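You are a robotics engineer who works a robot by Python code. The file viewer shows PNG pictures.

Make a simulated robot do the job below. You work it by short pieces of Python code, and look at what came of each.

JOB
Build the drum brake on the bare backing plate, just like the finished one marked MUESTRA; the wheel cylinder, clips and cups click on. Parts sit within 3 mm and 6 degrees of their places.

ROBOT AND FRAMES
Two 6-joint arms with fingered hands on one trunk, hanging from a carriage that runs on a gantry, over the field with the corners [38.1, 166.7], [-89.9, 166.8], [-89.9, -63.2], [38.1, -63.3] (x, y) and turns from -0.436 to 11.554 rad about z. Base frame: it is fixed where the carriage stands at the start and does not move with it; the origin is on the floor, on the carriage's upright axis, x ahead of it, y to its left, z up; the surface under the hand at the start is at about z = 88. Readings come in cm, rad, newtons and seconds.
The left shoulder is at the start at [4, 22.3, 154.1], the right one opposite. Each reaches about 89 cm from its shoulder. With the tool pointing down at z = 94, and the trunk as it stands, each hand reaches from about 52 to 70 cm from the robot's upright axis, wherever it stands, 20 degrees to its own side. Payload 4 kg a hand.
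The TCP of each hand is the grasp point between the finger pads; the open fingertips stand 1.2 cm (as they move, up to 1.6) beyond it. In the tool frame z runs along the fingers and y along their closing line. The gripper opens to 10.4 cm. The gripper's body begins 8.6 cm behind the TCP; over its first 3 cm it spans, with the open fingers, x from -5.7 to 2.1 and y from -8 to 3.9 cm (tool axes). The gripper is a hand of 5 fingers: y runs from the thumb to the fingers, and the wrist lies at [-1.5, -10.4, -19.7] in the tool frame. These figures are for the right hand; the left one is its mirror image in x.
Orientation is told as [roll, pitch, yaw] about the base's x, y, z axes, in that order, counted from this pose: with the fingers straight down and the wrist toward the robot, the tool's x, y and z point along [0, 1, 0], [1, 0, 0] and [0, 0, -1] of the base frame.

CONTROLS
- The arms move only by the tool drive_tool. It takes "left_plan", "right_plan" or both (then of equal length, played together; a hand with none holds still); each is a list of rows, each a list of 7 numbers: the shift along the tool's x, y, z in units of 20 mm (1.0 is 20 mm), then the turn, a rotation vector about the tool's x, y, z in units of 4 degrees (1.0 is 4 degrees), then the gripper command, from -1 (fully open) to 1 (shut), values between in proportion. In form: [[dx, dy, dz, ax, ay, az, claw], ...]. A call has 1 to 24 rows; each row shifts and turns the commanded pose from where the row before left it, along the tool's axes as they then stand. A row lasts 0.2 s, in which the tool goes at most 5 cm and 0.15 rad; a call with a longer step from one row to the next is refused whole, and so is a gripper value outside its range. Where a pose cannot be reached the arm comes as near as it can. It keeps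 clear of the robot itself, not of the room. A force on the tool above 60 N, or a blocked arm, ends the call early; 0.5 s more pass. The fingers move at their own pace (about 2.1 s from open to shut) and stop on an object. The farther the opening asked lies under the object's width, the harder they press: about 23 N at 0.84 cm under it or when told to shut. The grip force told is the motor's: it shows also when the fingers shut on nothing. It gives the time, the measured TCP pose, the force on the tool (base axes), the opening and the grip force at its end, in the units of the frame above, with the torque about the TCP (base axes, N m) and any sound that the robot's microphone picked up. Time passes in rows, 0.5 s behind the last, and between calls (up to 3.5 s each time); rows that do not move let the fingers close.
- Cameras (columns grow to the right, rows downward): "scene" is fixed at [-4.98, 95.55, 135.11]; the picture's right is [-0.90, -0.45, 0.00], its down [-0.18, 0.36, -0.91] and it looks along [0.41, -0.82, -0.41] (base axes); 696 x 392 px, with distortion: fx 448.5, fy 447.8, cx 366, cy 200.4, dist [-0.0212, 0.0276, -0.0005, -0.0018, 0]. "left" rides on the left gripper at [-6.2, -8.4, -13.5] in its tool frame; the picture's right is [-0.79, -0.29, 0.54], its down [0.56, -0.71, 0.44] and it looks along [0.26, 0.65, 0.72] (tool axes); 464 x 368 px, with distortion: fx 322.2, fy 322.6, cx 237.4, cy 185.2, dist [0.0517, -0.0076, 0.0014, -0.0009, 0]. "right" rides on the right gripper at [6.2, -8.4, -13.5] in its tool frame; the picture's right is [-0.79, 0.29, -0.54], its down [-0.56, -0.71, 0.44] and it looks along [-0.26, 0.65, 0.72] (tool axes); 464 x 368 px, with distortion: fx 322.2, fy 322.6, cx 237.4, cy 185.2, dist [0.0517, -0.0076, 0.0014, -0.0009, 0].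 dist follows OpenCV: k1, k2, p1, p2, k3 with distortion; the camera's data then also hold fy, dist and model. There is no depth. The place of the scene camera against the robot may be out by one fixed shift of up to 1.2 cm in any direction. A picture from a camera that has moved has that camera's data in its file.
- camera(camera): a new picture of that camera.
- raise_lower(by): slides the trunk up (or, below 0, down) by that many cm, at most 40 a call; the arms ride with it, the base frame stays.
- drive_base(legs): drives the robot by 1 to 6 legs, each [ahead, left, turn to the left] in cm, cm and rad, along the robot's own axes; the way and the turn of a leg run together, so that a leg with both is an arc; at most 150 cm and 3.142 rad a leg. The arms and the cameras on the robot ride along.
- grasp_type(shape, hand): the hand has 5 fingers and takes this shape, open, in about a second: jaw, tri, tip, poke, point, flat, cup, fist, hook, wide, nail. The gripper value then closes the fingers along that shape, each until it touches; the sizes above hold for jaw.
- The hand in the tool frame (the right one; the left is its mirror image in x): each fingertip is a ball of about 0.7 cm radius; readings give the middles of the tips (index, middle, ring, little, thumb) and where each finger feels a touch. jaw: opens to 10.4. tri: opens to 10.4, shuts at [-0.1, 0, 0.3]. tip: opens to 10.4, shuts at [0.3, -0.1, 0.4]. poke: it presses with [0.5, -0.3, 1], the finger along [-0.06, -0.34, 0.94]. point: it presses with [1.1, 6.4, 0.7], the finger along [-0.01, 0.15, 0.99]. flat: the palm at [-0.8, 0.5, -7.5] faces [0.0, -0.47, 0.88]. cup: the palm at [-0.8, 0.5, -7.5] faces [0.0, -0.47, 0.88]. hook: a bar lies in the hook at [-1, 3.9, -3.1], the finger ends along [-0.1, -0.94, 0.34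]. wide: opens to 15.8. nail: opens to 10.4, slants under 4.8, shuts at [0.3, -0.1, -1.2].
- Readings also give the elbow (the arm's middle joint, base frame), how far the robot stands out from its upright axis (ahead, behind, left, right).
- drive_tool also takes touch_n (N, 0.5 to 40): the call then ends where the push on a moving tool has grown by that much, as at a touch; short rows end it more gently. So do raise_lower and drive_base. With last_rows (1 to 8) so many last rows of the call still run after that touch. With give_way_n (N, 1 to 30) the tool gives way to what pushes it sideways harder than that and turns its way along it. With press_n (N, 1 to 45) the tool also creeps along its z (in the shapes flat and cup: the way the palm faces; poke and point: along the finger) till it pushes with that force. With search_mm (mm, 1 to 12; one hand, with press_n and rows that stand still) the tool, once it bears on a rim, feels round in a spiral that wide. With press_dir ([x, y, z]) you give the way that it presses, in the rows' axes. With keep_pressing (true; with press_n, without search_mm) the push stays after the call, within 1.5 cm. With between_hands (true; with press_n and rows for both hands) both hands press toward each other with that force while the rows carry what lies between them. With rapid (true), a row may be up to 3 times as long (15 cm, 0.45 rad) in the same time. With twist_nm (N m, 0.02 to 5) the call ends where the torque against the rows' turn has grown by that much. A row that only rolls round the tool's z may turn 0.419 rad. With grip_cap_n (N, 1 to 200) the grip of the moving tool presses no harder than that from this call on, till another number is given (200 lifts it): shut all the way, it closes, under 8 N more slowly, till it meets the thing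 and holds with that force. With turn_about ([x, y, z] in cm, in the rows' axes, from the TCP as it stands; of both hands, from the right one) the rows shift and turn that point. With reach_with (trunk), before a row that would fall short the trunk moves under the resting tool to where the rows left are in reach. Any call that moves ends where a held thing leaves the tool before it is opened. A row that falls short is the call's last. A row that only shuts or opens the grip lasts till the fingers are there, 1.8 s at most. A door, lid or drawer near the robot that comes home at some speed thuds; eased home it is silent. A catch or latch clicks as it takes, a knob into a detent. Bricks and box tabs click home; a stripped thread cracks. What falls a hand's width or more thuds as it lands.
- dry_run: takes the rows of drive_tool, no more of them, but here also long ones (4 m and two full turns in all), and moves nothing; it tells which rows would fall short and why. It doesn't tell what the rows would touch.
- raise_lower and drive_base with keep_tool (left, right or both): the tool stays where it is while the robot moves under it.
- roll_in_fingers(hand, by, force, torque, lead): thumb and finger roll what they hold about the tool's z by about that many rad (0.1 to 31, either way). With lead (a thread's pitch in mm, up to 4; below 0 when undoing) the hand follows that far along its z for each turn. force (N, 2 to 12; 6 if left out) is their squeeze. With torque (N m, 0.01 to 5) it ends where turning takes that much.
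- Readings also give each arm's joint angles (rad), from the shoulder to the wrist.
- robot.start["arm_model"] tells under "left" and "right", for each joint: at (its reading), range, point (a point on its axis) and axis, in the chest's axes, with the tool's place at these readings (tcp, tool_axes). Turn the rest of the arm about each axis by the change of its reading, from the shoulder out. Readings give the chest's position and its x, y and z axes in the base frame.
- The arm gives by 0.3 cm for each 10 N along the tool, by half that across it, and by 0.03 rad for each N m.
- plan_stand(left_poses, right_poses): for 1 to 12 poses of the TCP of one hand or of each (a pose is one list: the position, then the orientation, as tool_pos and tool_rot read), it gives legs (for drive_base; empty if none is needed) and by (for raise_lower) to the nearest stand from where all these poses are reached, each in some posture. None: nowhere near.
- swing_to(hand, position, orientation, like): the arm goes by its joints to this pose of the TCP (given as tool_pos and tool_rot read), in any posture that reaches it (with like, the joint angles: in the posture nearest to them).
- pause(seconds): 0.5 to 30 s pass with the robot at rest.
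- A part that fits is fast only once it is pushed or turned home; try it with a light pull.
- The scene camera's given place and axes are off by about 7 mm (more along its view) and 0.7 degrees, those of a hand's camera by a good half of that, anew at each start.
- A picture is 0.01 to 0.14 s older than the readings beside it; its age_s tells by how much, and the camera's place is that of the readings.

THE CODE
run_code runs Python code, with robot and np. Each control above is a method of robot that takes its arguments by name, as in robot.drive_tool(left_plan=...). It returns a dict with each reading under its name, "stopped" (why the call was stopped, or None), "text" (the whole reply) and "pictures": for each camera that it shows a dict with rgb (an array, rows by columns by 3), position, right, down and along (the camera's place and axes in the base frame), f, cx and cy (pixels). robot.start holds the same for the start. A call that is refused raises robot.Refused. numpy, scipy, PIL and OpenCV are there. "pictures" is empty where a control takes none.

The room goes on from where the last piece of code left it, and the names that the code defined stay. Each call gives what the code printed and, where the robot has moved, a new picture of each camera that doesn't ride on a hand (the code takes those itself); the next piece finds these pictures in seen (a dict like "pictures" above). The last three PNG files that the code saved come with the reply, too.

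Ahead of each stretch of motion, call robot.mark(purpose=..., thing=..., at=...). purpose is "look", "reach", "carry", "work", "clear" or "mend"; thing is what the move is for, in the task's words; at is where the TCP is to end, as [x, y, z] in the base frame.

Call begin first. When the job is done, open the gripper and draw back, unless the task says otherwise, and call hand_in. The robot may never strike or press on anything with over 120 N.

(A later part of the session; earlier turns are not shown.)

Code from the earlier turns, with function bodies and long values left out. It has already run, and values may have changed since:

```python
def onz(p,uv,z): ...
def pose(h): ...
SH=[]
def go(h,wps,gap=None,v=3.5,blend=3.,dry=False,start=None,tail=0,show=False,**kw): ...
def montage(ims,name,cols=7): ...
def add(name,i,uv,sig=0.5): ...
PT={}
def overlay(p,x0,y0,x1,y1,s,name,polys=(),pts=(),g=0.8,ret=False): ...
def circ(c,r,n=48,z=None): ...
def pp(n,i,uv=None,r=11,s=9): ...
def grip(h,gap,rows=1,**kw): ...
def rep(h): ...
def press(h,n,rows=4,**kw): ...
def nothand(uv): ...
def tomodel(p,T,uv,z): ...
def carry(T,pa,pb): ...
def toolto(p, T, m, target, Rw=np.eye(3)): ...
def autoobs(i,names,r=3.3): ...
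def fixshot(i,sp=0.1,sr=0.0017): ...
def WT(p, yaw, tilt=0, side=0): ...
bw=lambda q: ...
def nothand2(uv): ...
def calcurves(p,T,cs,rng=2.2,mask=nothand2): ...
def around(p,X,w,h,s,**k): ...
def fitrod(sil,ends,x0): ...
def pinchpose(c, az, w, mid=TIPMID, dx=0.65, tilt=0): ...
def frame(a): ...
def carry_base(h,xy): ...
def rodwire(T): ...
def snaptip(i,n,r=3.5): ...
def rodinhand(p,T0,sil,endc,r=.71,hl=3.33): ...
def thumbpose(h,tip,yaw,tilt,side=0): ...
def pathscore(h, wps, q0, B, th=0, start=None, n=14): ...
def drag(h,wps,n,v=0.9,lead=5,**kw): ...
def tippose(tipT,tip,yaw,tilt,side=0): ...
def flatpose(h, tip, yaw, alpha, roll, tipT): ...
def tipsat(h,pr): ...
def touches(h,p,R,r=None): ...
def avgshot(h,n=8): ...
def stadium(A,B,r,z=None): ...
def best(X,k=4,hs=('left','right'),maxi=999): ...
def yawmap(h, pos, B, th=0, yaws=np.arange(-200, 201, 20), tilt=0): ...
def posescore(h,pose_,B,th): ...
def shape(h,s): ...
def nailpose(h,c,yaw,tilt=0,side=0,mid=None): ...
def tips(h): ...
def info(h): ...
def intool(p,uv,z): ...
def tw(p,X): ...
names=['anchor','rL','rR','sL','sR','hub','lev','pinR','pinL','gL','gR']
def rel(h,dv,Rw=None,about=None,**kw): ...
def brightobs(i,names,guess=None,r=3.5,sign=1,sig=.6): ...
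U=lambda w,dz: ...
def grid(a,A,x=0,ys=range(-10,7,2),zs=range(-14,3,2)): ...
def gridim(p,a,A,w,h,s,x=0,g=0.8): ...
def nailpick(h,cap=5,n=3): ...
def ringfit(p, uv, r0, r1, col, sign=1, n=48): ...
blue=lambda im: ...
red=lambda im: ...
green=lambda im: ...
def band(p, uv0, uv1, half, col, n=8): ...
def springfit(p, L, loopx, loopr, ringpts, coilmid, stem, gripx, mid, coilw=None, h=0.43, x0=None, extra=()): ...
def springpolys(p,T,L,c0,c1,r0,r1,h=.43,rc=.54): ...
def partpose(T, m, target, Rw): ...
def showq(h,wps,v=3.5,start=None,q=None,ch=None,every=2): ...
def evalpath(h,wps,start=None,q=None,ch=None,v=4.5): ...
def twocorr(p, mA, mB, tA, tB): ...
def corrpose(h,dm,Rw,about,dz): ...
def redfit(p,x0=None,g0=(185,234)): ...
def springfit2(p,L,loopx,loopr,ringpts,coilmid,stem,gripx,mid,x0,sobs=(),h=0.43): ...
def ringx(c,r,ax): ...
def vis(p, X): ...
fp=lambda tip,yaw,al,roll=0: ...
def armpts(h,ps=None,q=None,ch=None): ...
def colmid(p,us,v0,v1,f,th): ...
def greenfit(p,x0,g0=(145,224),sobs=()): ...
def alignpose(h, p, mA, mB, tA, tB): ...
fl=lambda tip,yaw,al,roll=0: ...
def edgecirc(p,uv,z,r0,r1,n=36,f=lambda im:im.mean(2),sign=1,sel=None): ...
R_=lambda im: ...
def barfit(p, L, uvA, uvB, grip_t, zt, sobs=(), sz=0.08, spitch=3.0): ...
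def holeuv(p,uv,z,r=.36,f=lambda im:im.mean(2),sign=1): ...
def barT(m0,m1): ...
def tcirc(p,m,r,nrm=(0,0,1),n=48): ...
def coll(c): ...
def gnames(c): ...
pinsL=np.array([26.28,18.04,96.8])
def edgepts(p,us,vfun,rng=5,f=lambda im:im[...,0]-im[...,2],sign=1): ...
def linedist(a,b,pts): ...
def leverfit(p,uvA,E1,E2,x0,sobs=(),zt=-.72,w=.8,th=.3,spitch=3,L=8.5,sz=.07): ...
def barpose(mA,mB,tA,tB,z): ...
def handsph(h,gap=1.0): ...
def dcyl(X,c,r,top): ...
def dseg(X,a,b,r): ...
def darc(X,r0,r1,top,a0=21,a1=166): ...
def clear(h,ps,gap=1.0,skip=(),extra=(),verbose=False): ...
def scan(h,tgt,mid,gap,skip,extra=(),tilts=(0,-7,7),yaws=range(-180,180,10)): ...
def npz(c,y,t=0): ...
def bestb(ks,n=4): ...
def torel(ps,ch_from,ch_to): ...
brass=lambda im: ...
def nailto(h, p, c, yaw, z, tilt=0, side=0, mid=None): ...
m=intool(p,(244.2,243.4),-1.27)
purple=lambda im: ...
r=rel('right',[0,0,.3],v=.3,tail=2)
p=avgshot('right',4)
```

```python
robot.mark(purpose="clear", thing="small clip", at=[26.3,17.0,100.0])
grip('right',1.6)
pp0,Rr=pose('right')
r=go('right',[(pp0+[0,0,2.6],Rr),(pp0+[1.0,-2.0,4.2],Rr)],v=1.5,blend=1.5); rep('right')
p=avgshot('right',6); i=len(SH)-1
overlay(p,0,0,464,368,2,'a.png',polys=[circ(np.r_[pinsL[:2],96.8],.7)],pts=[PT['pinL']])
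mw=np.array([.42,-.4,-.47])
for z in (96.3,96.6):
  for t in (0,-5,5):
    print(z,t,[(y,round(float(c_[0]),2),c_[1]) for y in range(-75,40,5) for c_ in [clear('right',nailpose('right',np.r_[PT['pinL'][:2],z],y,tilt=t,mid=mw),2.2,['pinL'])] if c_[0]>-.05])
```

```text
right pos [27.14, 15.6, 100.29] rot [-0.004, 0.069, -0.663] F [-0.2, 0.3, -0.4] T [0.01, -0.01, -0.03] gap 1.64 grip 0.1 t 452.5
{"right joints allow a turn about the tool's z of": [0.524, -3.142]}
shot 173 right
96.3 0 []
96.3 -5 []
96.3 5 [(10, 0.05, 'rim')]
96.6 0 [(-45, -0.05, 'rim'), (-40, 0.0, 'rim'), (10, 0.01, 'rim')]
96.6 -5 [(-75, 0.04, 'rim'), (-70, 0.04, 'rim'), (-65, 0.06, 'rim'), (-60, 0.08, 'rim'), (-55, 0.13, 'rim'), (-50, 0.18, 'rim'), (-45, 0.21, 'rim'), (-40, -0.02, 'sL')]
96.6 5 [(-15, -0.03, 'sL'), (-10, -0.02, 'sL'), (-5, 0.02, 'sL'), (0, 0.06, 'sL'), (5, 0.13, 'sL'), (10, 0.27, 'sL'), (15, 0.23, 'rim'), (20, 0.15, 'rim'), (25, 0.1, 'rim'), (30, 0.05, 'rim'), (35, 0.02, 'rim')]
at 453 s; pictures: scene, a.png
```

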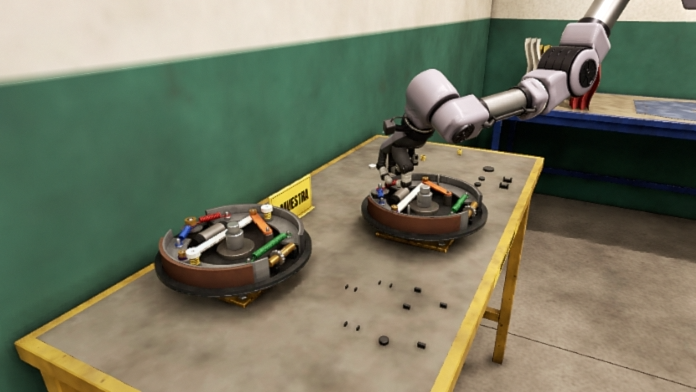

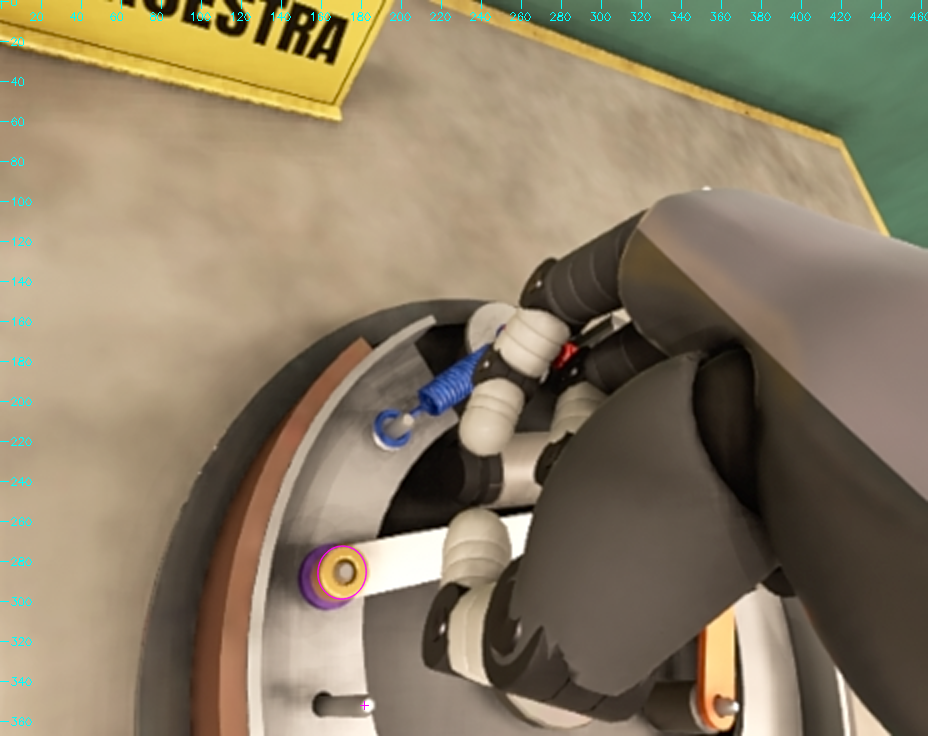

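```python
q=avgshot('scene',8); overlay(q,360,135,560,215,5,'b.png',pts=[[31.78,-25.45,88.3],[39.3,-37.2,89],[30.5,-48.7,89],[51,-23.2,88.9]])
for uv in [(488,168.5),(481,178),(477.5,183.5),(506,179),(503,186)]: print(uv,onz(q,uv,88.3).round(1))
pkW=npz([31.78,-25.45,89.1],-25)
robot.mark(purpose="reach", thing="washer", at=list(map(float,pkW[0])))
wps=[(np.array([30,-8,100.5]),npz([0,0,0],-30)[1]),U(pkW,8),U(pkW,3)]
print(evalpath('right',wps))
for y,t in ((-47,-5),(10,5)):
    hv=nailpose('right',np.r_[PT['pinL'][:2],96.6],y,tilt=t,mid=mw); print(y,evalpath('right',wps+[U(pkW,11),U(hv,4),hv]))
```

```text
shot 174 scene
(488, 168.5) [ 18.1 -37.8  88.3]
(481, 178) [ 18.2 -28.7  88.3]
(477.5, 183.5) [ 18.1 -23.9  88.3]
(506, 179) [ 11.4 -31.2  88.3]
(503, 186) [ 11.2 -25.3  88.3]
(np.float64(0.34992177965973914), array([-0.46574985,  0.63782909,  0.        ,  1.57105514, -0.08298844, -1.13061993,  1.7717607 ]), np.float64(0.15826625648895543))
-47 (np.float64(0.27216521982723096), array([ 0.70881386, -0.1253603 ,  0.        ,  0.57871813, -0.61699274, -1.52074906,  2.02486616]), np.float64(0.20749022201323297))
10 (np.float64(0.2701994549233435), array([ 0.33563221, -0.12284593,  0.        ,  1.11508079, -0.76262916, -1.04028228,  1.10491961]), np.float64(0.1773840758820584))
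at 453 s; pictures: b.png
```

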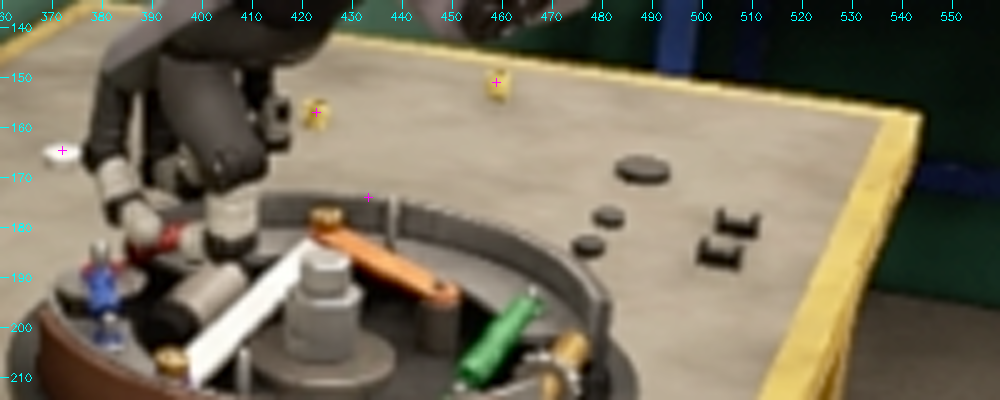

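```python
pkW=npz([31.78,-25.45,89.1],-10)
wps=[(np.array([30,-8,100.5]),npz([0,0,0],-20)[1]),U(pkW,8),U(pkW,3)]
r=go('right',wps,gap=3.3,v=3.5); info('right')
p=avgshot('right',8); i=len(SH)-1
overlay(p,0,0,464,368,2,'a.png',pts=[[31.78,-25.45,88.3],[39.3,-37.2,89],[30.5,-48.7,89]])
overlay(p,165,215,255,305,9,'b.png',polys=[circ([31.78,-25.45,88.3],1.1)])
```

```text
right pos [31.86, -25.77, 90.62] rot [-0.002, 0.0, -0.175] F [0.3, -0.8, -0.7] T [-0.05, -0.02, 0.0] gap 3.17 grip 0.0 t 456.4
{"right joints allow a turn about the tool's z of": [2.094, -0.873]}
idx [ 34.16 -25.39  91.67] thumb [ 29.52 -25.39  91.91] tool [0.77, 2.2, -1.05] [-0.04, -2.37, -1.29]
shot 175 right
at 456 s; pictures: scene, a.png, b.png
```

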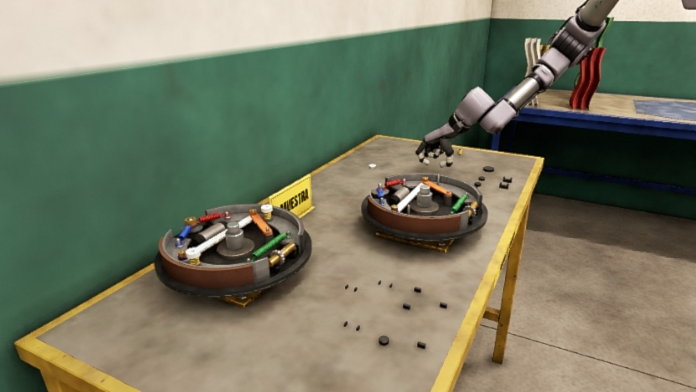

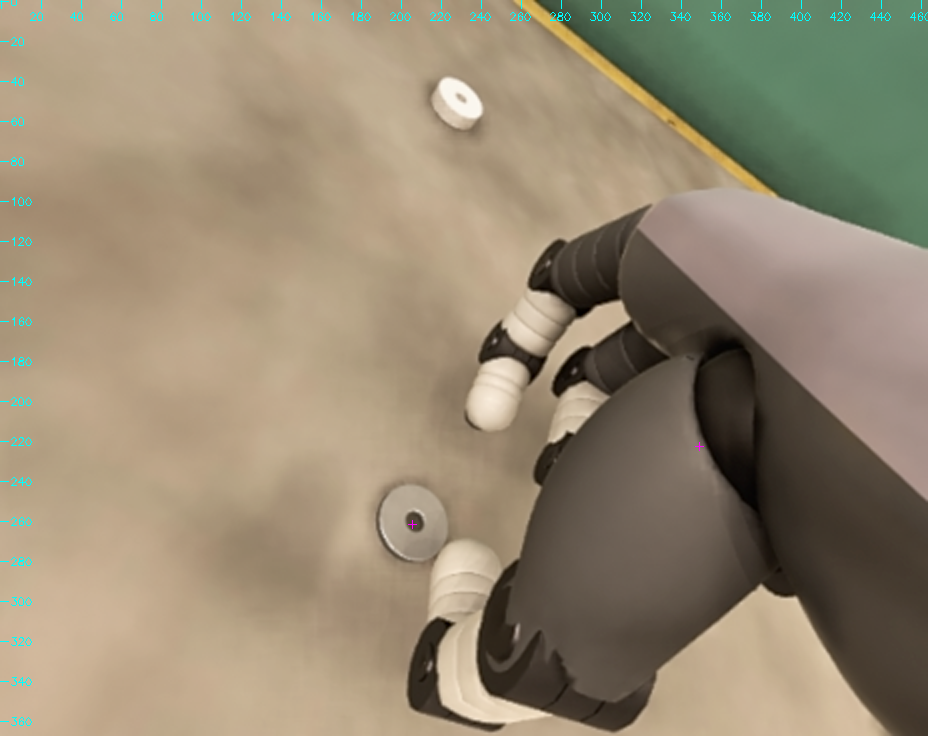

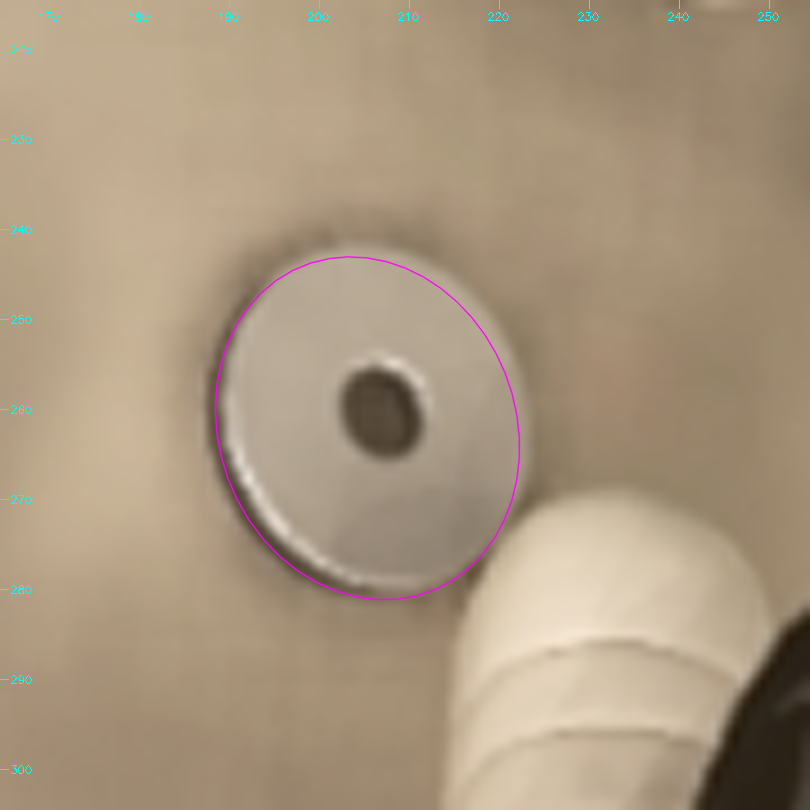

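```python
p=SH[175]; c2,rr_,sd=edgecirc(p,(207,260.4),88.27,.15,.55); print(c2,rr_)
print('cup2',onz(p,(230,48),88.9))
pk=nailto('right',p,c2,-10,89.15,mid=np.array([.45,-.25,-1.22])); print(pk[0])
r=go('right',[pk],v=1.1,touch_n=2.5); print(r.get('stopped')); rep('right')
nailpick('right',5)
robot.mark(purpose="carry", thing="washer", at=[23.2,18.1,96.1])
pp0,Rr=pose('right')
go('right',[(pp0+[0,0,3.2],Rr)],v=0.8); info('right')
p=avgshot('right',8); i=len(SH)-1
m=intool(p,(234,246),-.7)
overlay(p,195,205,275,285,10,'a.png',polys=[tcirc(p,m,1.1),tcirc(p,m,.3)])
```

```text
[ 31.88205851 -25.52043081  88.27      ] 0.29766282669401606
cup2 [ 51.16059007 -23.1766718   88.9       ]
[ 32.0860452  -25.92123347  87.93      ]
None
right pos [32.14, -25.93, 87.97] rot [-0.002, 0.0, -0.175] F [0.3, 0.3, -0.2] T [0.0, -0.02, 0.03] gap 3.17 grip 0.1 t 458.0
{"right joints allow a turn about the tool's z of": [2.443, -0.698]}
right pos [32.15, -25.97, 87.56] rot [-0.002, -0.002, -0.175] F [-1.5, -1.0, 2.1] T [0.0, 0.04, 0.01] gap 3.25 grip 0.0 t 459.4
{'left_mean force': [0.18, -0.24, 0.08], 'right_mean force': [0.06, -0.04, 0.4], 'right_touch': [[1.21, 1.81, -0.57], None, None, None, [0.53, -2.0, -0.53]], "right joints allow a turn about the tool's z of": [2.269, -0.698]}
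right pos [32.24, -26.02, 87.44] rot [-0.002, -0.002, -0.175] F [0.1, 0.5, 4.1] T [0.03, 0.0, 0.0] gap 1.68 grip 5.3 t 460.7
{'left_mean force': [0.06, 0.07, 0.0], 'right_mean force': [0.1, 0.15, 2.42], 'right_touch': [[0.63, 0.73, -0.81], None, None, None, [0.23, -1.31, -0.78]], "right joints allow a turn about the tool's z of": [2.269, -0.698]}
idx [ 33.55 -25.6   88.61] thumb [ 30.4  -25.73  88.83] tool [0.64, 1.22, -1.17] [-0.04, -1.86, -1.39]
touch [[33.07, -25.52, 88.25], None, None, None, [30.99, -25.56, 88.22]]
right pos [32.19, -26.0, 90.57] rot [0.006, 0.003, -0.176] F [-0.3, 0.7, -0.5] T [0.01, 0.02, 0.01] gap 1.53 grip 5.3 t 462.5
{'right_touch': [[0.43, 0.87, -0.63], None, None, None, [0.14, -1.31, -0.62]], "right joints allow a turn about the tool's z of": [2.094, -0.873]}
idx [ 33.51 -25.59  91.74] thumb [ 30.5  -25.73  91.86] tool [0.64, 1.22, -1.17] [-0.02, -1.72, -1.28]
touch [[33.12, -25.73, 91.2], None, None, None, [30.93, -25.64, 91.19]]
shot 176 right
at 463 s; pictures: scene, a.png
```

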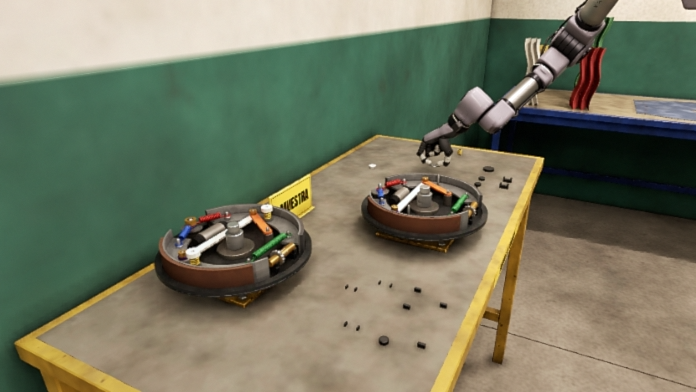

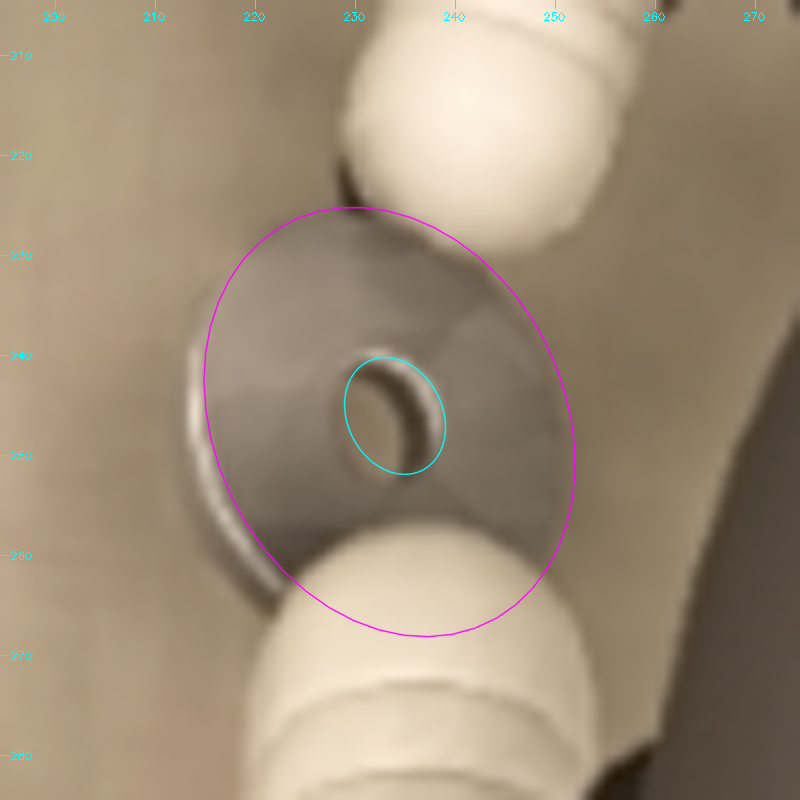

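```python
m=intool(p,(232.8,246.3),-.75); mbot=m+[0,0,.25]; print(m)
hov=nailpose('right',PT['pinL']+[0,0,1.0],-46,tilt=-5,mid=mbot); print(hov[0])
wps=[(np.array([31.0,-16.0,99.5]),npz([0,0,0],-16)[1]),(hov[0]+[1.2,-5,2.0],hov[1]),U(hov,1.0),hov]
print(evalpath('right',wps))
r=go('right',wps,v=3.2,blend=2.5); info('right')
p=avgshot('right',8); i=len(SH)-1
overlay(p,0,0,464,368,2,'a.png',pts=[PT[n] for n in names],polys=[tcirc(p,m,1.1),tcirc(p,m,.3)])
print(tw(p,mbot),p['rp']-p['tp'])
pL=PT['pinL']
overlay(p,175,215,265,290,10,'b.png',polys=[tcirc(p,m,1.1),tcirc(p,m,.3),circ(pL,.23),circ(pL,.23,z=95.3)])
```

```text
[ 0.57045628 -0.38956704 -0.75      ]
[22.87506192 17.86744069 98.53779578]
(np.float64(0.26858858422865256), array([ 0.66715151, -0.13245196,  0.        ,  0.7325844 , -0.62870949, -1.60514508,  1.94631762]), np.float64(0.18675415074027557))
right pos [22.86, 17.92, 98.44] rot [0.003, 0.086, -0.799] F [-0.6, -1.0, 0.3] T [0.01, 0.0, 0.03] gap 1.52 grip 4.8 t 466.6
{'right_touch': [[0.33, 0.76, -0.62], None, None, None, [0.17, -1.23, -0.58]], "right joints allow a turn about the tool's z of": [0.349, -3.316]}
idx [24.23 17.42 99.5 ] thumb [21.78 19.14 99.92] tool [0.64, 1.22, -1.17] [0.08, -1.75, -1.33]
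touch [[23.66, 17.57, 98.99], None, None, None, [22.16, 18.88, 99.12]]
shot 177 right
[22.89156111 18.44658309 99.08473061] [ 0.13587025  0.11741162 -0.11141982]
at 467 s; pictures: scene, a.png, b.png
```

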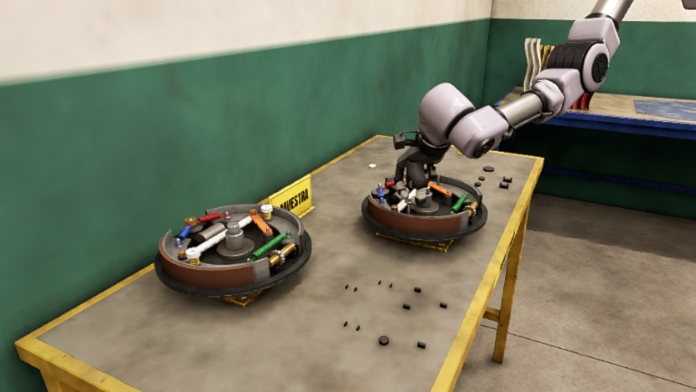

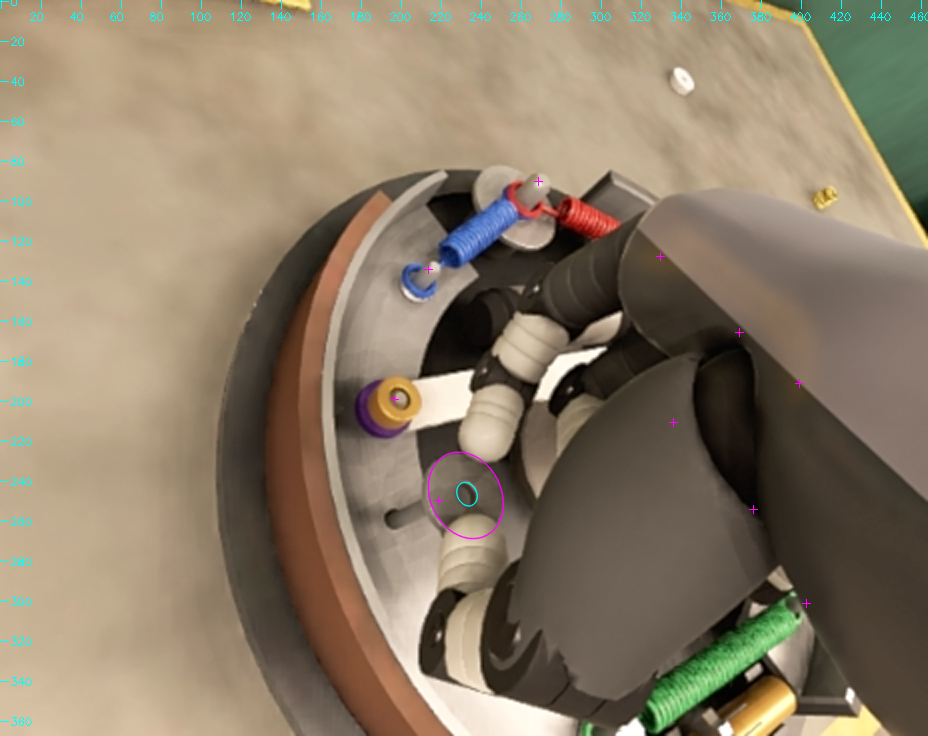

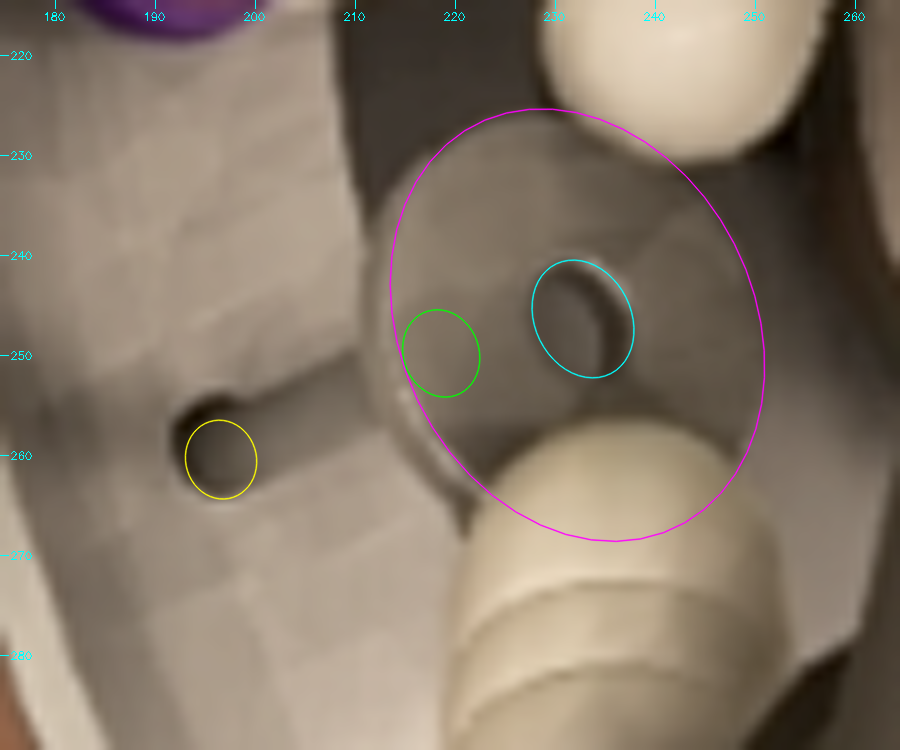

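```python
montage([pp(n,177,r=14,s=9) for n in ['sL','rL','anchor']]+[pp('sL',173,r=14,s=9),pp('pinL',173,r=14,s=9),pp('pinL',173,uv=(162,352),r=14,s=9)],'a.png',cols=3)
print(onz(SH[177],(412,97),89.0))
```

```text
[ 39.54278445 -37.19775592  89.        ]
at 467 s; pictures: a.png
```

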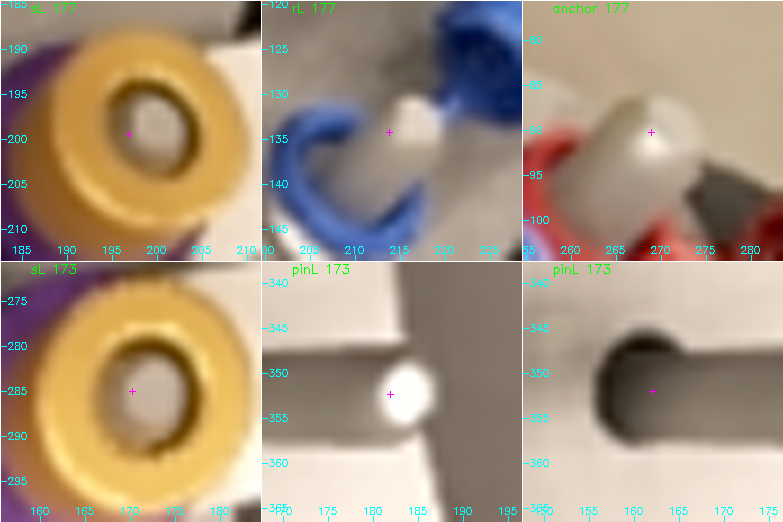

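```python
add('pinL',173,(183.5,352.3),.3); add('lev',173,(366.5,352.5),.8); fixshot(173,sp=.12)
PT['sL2']=onz(SH[173],(172.6,285.5),96.8); print(PT['sL2']); add('sL2',173,(172.6,285.5),.4)
PT['pinLb']=np.r_[PT['pinL'][:2],95.3]
add('sL2',177,(199.9,198.8),.4); add('anchor',177,(270.3,89.5),.7); add('pinLb',177,(197.7,259.6),.7)
fixshot(177,sp=.12); p=SH[177]
m=intool(p,(232.3,246.5),-.75); mbot=m+[0,0,.25]; hb=tw(p,mbot); dv=np.r_[PT['pinL'][:2],98.3]-hb; print(hb,dv)
r=rel('right',dv,v=.6); info('right')
p=avgshot('right',8); i=len(SH)-1
overlay(p,175,185,265,290,8,'b.png',polys=[tcirc(p,m,1.1),tcirc(p,m,.3),circ(pL,.23),circ(pL,.23,z=95.3)],pts=[PT['sL2']])
print(tw(p,mbot))
```

```text
DP [0.02 0.08 0.  ] [ 0. -0. -0.] [-0.1 -0.  -0.1  0. ]
[26.26995888 18.00648108 96.8       ]
DP [-0.01  0.1  -0.08] [-0.    0.01  0.01] [ 0.   0.2 -0.7  0.2  1.1 -0.2]
[22.88056451 18.57712888 99.00949771] [ 0.16553482 -0.06559854 -0.70949771]
right pos [22.97, 17.74, 97.69] rot [0.003, 0.086, -0.799] F [-0.9, -0.5, -0.2] T [0.0, -0.01, -0.02] gap 1.45 grip 4.9 t 467.4
{'right_touch': [[0.32, 0.9, -0.62], None, None, None, [0.22, -1.31, -0.58]], "right joints allow a turn about the tool's z of": [0.349, -3.316]}
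idx [24.45 17.25 98.79] thumb [21.82 18.9  99.18] tool [0.72, 1.28, -1.21] [-0.01, -1.76, -1.34]
touch [[23.86, 17.28, 98.23], None, None, None, [22.25, 18.79, 98.38]]
shot 178 right
[23.0147611  18.56372338 98.39243626]
at 467 s; pictures: scene, b.png
```

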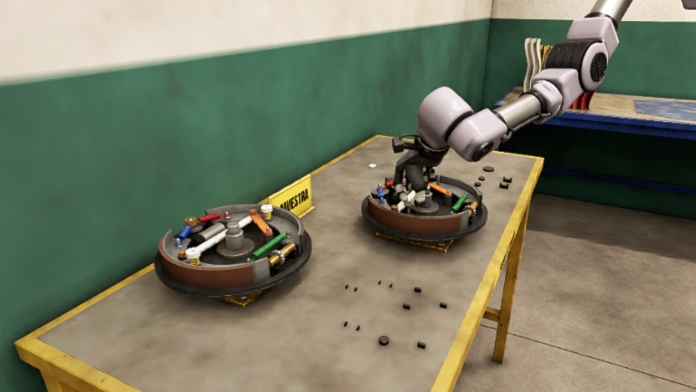

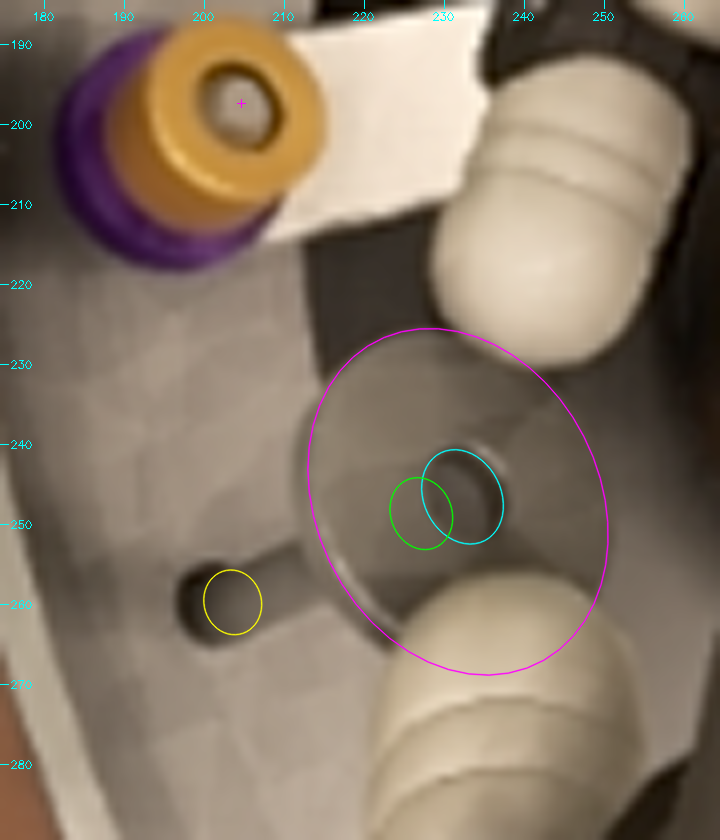

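```python
add('sL2',178,(204.4,198.0),.4); add('pinLb',178,(202.6,260.8),.7); fixshot(178,sp=.12); p=SH[178]
m=intool(p,(232.5,246.4),-.75); mbot=m+[0,0,.25]; hb=tw(p,mbot); dv=np.r_[PT['pinL'][:2]-hb[:2],0]; print(hb,dv)
pp0,Rr=pose('right')
r=go('right',[(pp0+dv+[0,0,-.08],Rr),(pp0+dv+[0,0,97.6-hb[2]],Rr)],v=0.3,blend=.1,touch_n=2.5); info('right')
p=avgshot('right',8); i=len(SH)-1
overlay(p,175,185,265,290,8,'b.png',polys=[tcirc(p,m,1.1),tcirc(p,m,.3),circ(pL,.23),circ(pL,.23,z=95.3)],pts=[PT['sL2']])
print(tw(p,mbot))
```

```text
DP [ 0.04 -0.08 -0.05] [-0.    0.01  0.01] [-0.4  0.1  0.7 -0.2]
[23.06122169 18.47372522 98.33918831] [-0.01512236  0.03780512  0.        ]
right pos [22.93, 17.93, 96.87] rot [0.004, 0.086, -0.801] F [-0.1, 1.1, 0.5] T [-0.02, 0.01, -0.01] gap 1.38 grip 5.4 t 468.6
{'right_touch': [[0.31, 0.8, -0.6], None, None, None, [0.15, -1.19, -0.56]], "right joints allow a turn about the tool's z of": [0.175, -3.316]}
idx [24.24 17.54 97.88] thumb [21.8  19.14 98.29] tool [0.68, 1.1, -1.11] [0.03, -1.77, -1.27]
touch [[23.74, 17.53, 97.4], None, None, None, [22.24, 18.85, 97.53]]
shot 179 right
[23.0044427  18.51772441 97.67574187]
at 469 s; pictures: scene, b.png
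```

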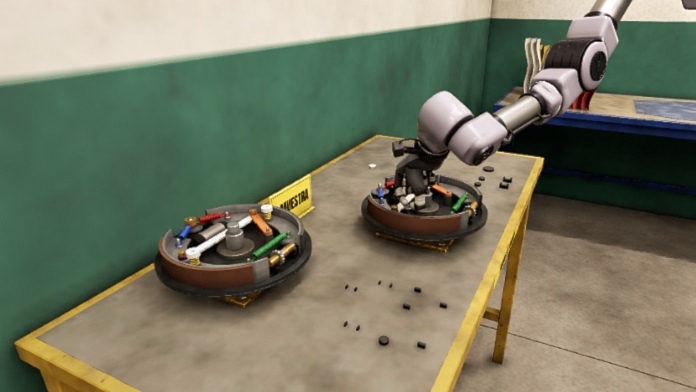

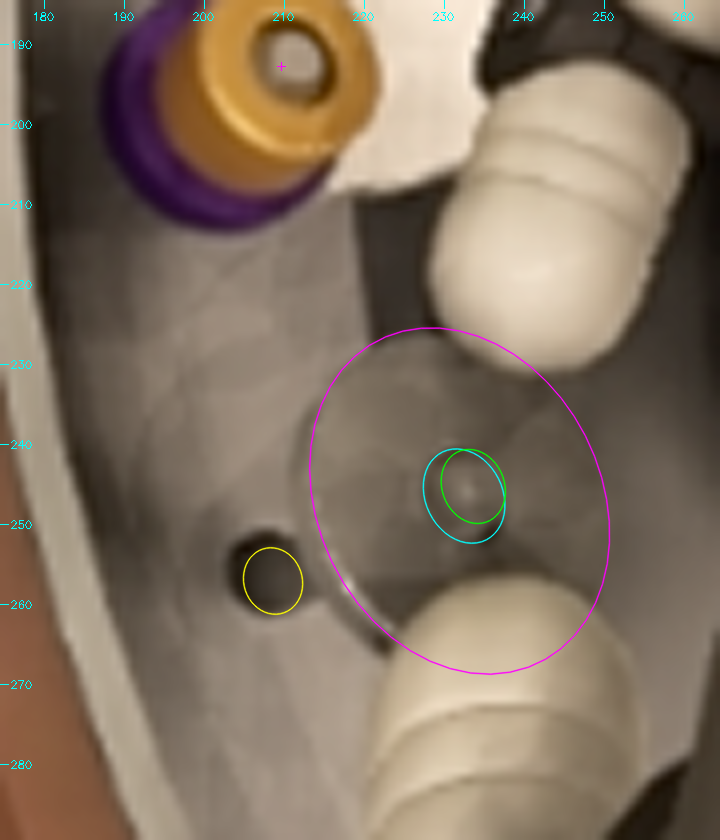

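```python
r=rel('right',[0,0,-1.15],v=.4,touch_n=2.5); info('right')
robot.mark(purpose="clear", thing="washer", at=[23.5,16.0,100.5])
grip('right',2.3); rep('right')
pp0,Rr=pose('right')
r=go('right',[(pp0+[0,0,3.2],Rr),(pp0+[1.2,-1.5,5.0],Rr)],v=1.8,blend=1.5); rep('right')
p=avgshot('right',6); i=len(SH)-1
overlay(p,100,170,280,350,5,'a.png',polys=[circ(np.r_[pL[:2],95.55],1.1)],pts=[PT['pinL'],PT['sL2']])
overlay(p,0,0,464,368,2,'b.png')
```

```text
right pos [22.89, 17.84, 95.75] rot [0.002, 0.087, -0.799] F [-0.6, 1.5, 0.6] T [0.0, -0.02, 0.02] gap 1.38 grip 5.1 t 469.9
{'right_touch': [[0.36, 0.74, -0.59], None, None, None, [0.22, -1.28, -0.57]], "right joints allow a turn about the tool's z of": [0.175, -3.142]}
idx [24.21 17.46 96.76] thumb [21.76 19.04 97.17] tool [0.68, 1.1, -1.11] [0.03, -1.77, -1.27]
touch [[23.7, 17.53, 96.27], None, None, None, [22.19, 18.87, 96.43]]
right pos [22.94, 17.78, 95.69] rot [0.002, 0.085, -0.799] F [0.3, 0.0, -0.7] T [-0.02, 0.0, -0.02] gap 2.26 grip 0.1 t 471.2
{'left_mean force': [-0.15, -0.2, 0.05], 'right_mean force': [-0.12, 0.57, -0.13], "right joints allow a turn about the tool's z of": [0.175, -3.142]}
right pos [23.91, 16.45, 100.75] rot [0.002, 0.087, -0.799] F [-0.1, -0.4, 0.4] T [-0.03, 0.0, -0.01] gap 2.25 grip 0.1 t 472.8
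{"right joints allow a turn about the tool's z of": [0.524, -3.491]}
shot 180 right
at 473 s; pictures: scene, a.png, b.png
```

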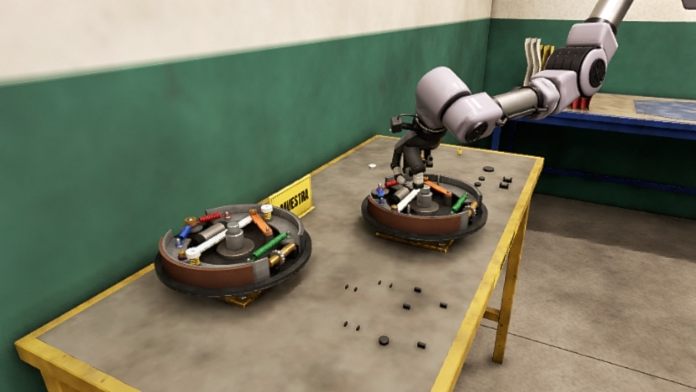

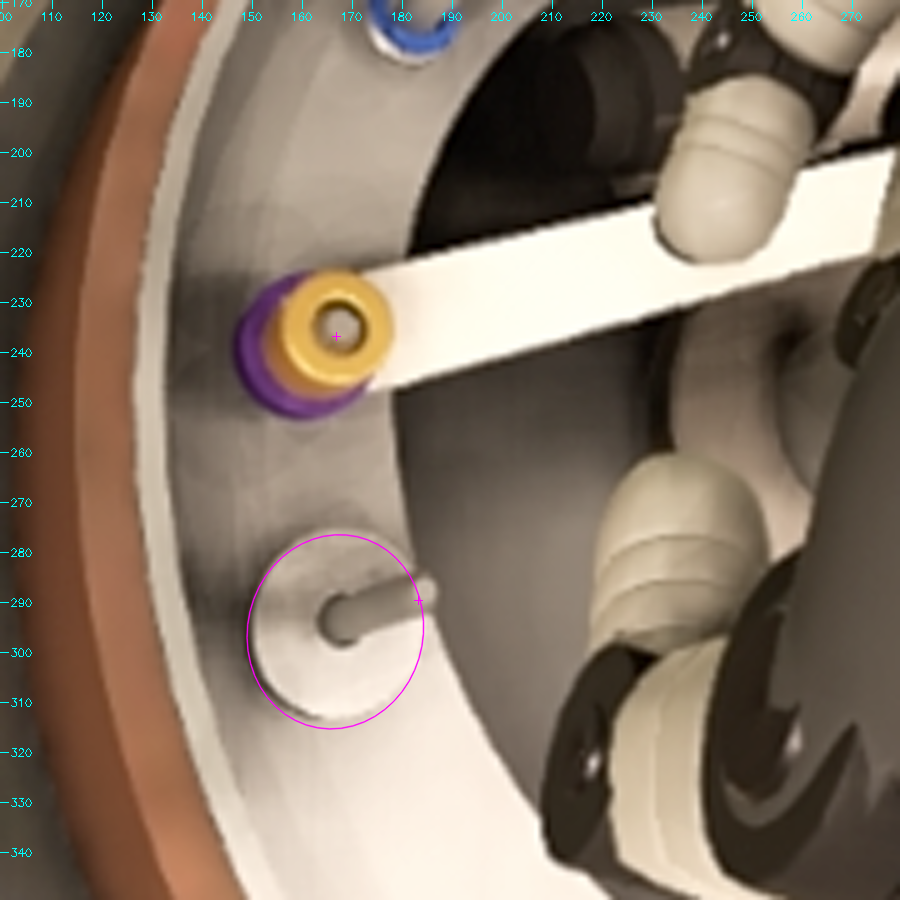

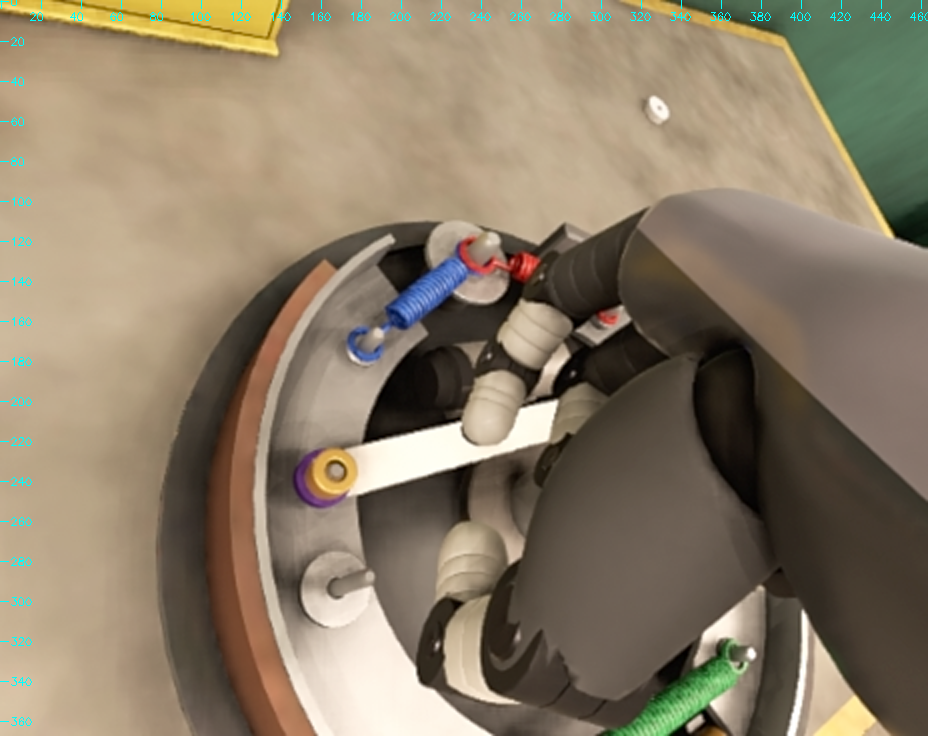

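```python
pkY=npz([39.45,-37.2,89.4],-30)
robot.mark(purpose="reach", thing="yellow spring", at=list(map(float,pkY[0])))
wps=[(np.array([32,-10,101]),npz([0,0,0],-38)[1]),U(pkY,8),U(pkY,3.5)]
print(evalpath('right',wps+[pkY]))
r=go('right',wps,gap=2.7,v=3.8); info('right')
p=avgshot('right',8); i=len(SH)-1
overlay(p,0,0,464,368,2,'a.png',pts=[[39.45,-37.2,89],[30.5,-48.7,89]])
overlay(p,165,215,255,305,9,'b.png',polys=[circ([39.45,-37.2,88.07],.65),circ([39.45,-37.2,89.8],.65)])
```

```text
(np.float64(0.266255048625063), array([-0.44103498,  0.77606567,  0.        ,  1.16175288,  0.09826016, -0.79277439,  1.7769417 ]), np.float64(0.17952461210616488))
right pos [39.32, -37.63, 91.77] rot [-0.003, -0.002, -0.526] F [1.2, 0.4, -0.2] T [0.0, 0.0, -0.01] gap 2.7 grip 0.1 t 476.9
{"right joints allow a turn about the tool's z of": [1.396, -0.873]}
idx [ 41.45 -37.97  93.01] thumb [ 37.47 -36.48  93.02] tool [0.77, 2.02, -1.24] [0.06, -2.17, -1.25]
shot 181 right
at 477 s; pictures: scene, a.png, b.png
```

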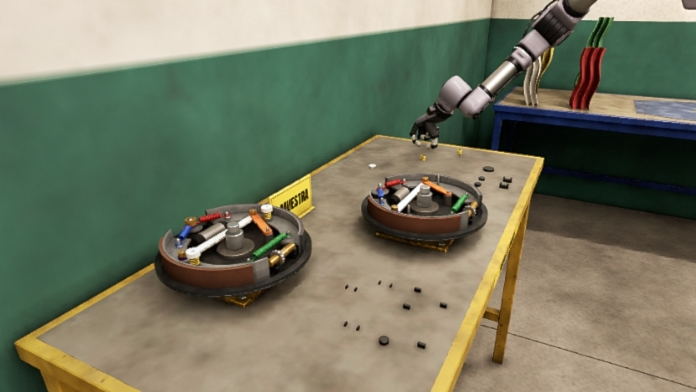

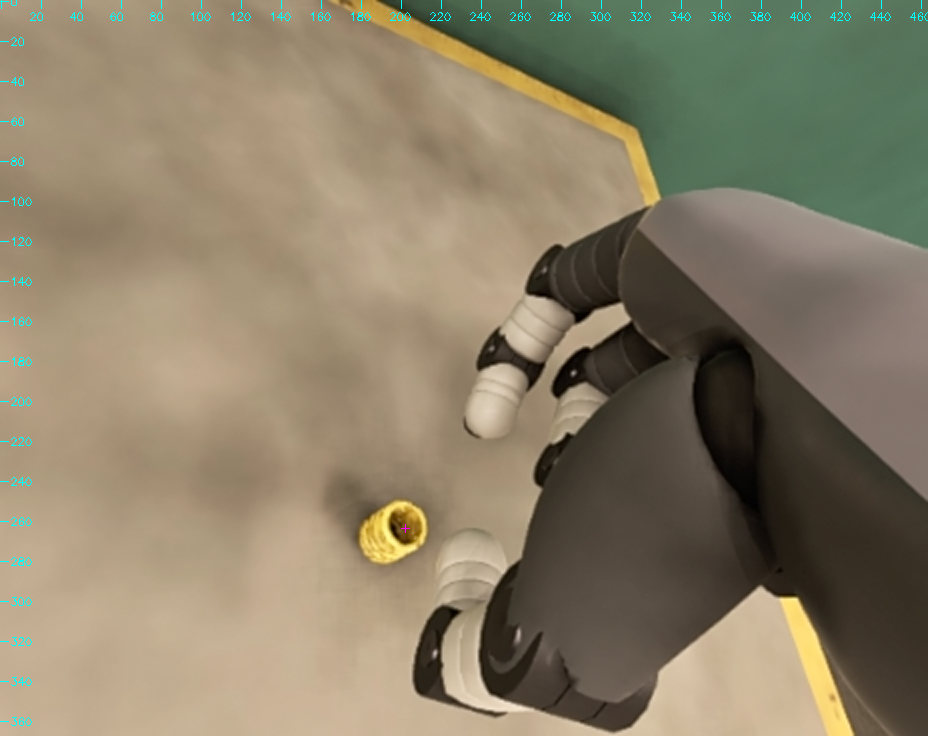

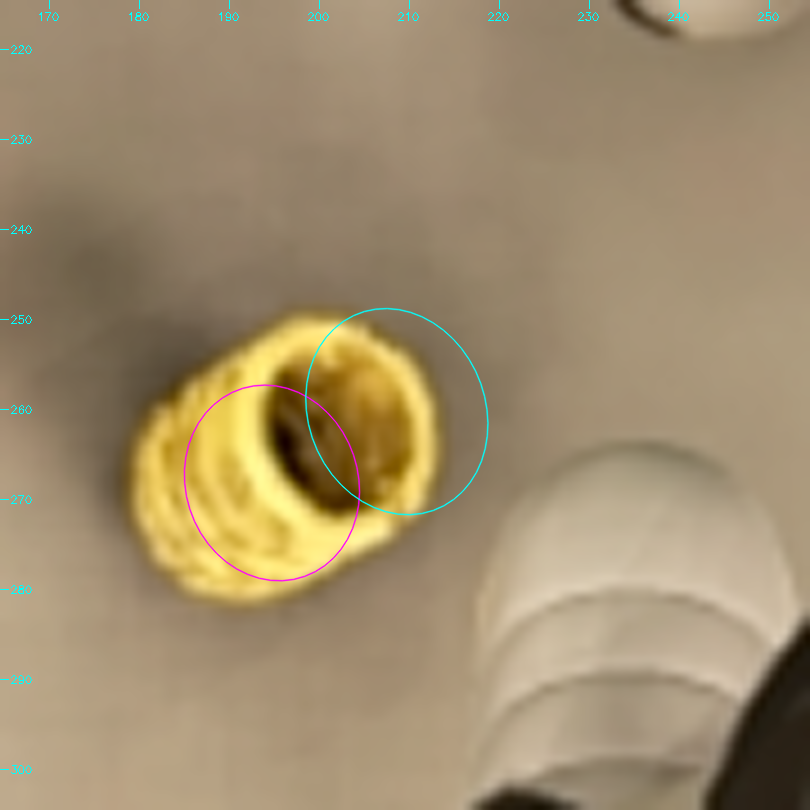

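```python
p=SH[181]
cb=onz(p,(190,269.4),88.07); zs=np.arange(89,90.2,.01); e=[np.linalg.norm(onz(p,(202,262),z)[:2]-cb[:2]) for z in zs]; zt_=zs[np.argmin(e)]; ct=onz(p,(202,262),zt_); print(cb,ct,min(e))
cy=(cb+ct)/2
overlay(p,170,240,225,290,14,'b.png',polys=[circ(cy,.73,z=88.07),circ(cy,.73,z=zt_),circ(cy,.53,z=zt_)])
print(p['rp']-p['tp'])
for z in (95.55,95.9):
  for t in (0,-4):
    print(z,t,[(y,round(float(c_[0]),2),c_[1]) for y in range(-75,40,5) for c_ in [clear('right',nailpose('right',np.r_[PT['pinL'][:2],z+1.1],y,tilt=t,mid=np.array([.38,-.25,-1.25])),1.6,['pinL'])] if c_[0]>-.05])
```

```text
[ 39.36917767 -36.87100673  88.07      ] [ 39.38765438 -36.85880477  89.62      ] 0.022142189012092
[-0.07176165  0.03016308 -0.15134287]
95.55 0 []
95.55 -4 []
95.9 0 []
95.9 -4 []
at 477 s; pictures: b.png
```

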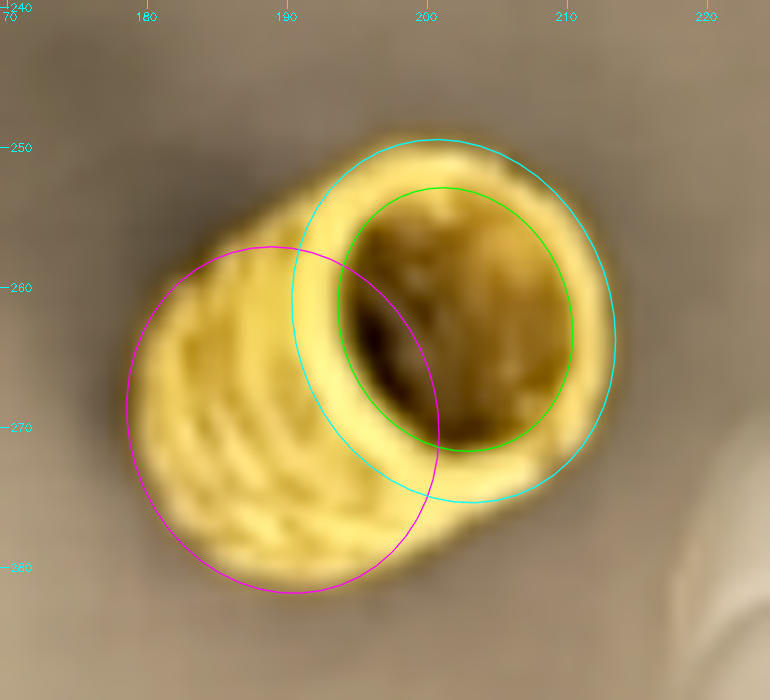

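```python
pk=nailto('right',p,cy,-30,89.22,mid=np.array([.385,-.2,-1.22])); print(pk[0])
r=go('right',[U(pk,1.5),pk],v=1.3,blend=1); rep('right')
p=avgshot('right',6); i=len(SH)-1
mt=np.array([.385,-.2,-1.62])
overlay(p,195,200,275,285,10,'a.png',polys=[tcirc(p,mt,.72),tcirc(p,mt+[0,0,1.55],.72)])
```

```text
[ 39.28735945 -37.26816244  88.        ]
right pos [39.27, -37.37, 88.01] rot [-0.003, -0.004, -0.526] F [0.3, -0.3, -0.4] T [0.01, -0.01, 0.01] gap 2.7 grip 0.1 t 478.4
{"right joints allow a turn about the tool's z of": [1.222, -0.698]}
shot 182 right
at 478 s; pictures: scene, a.png
```

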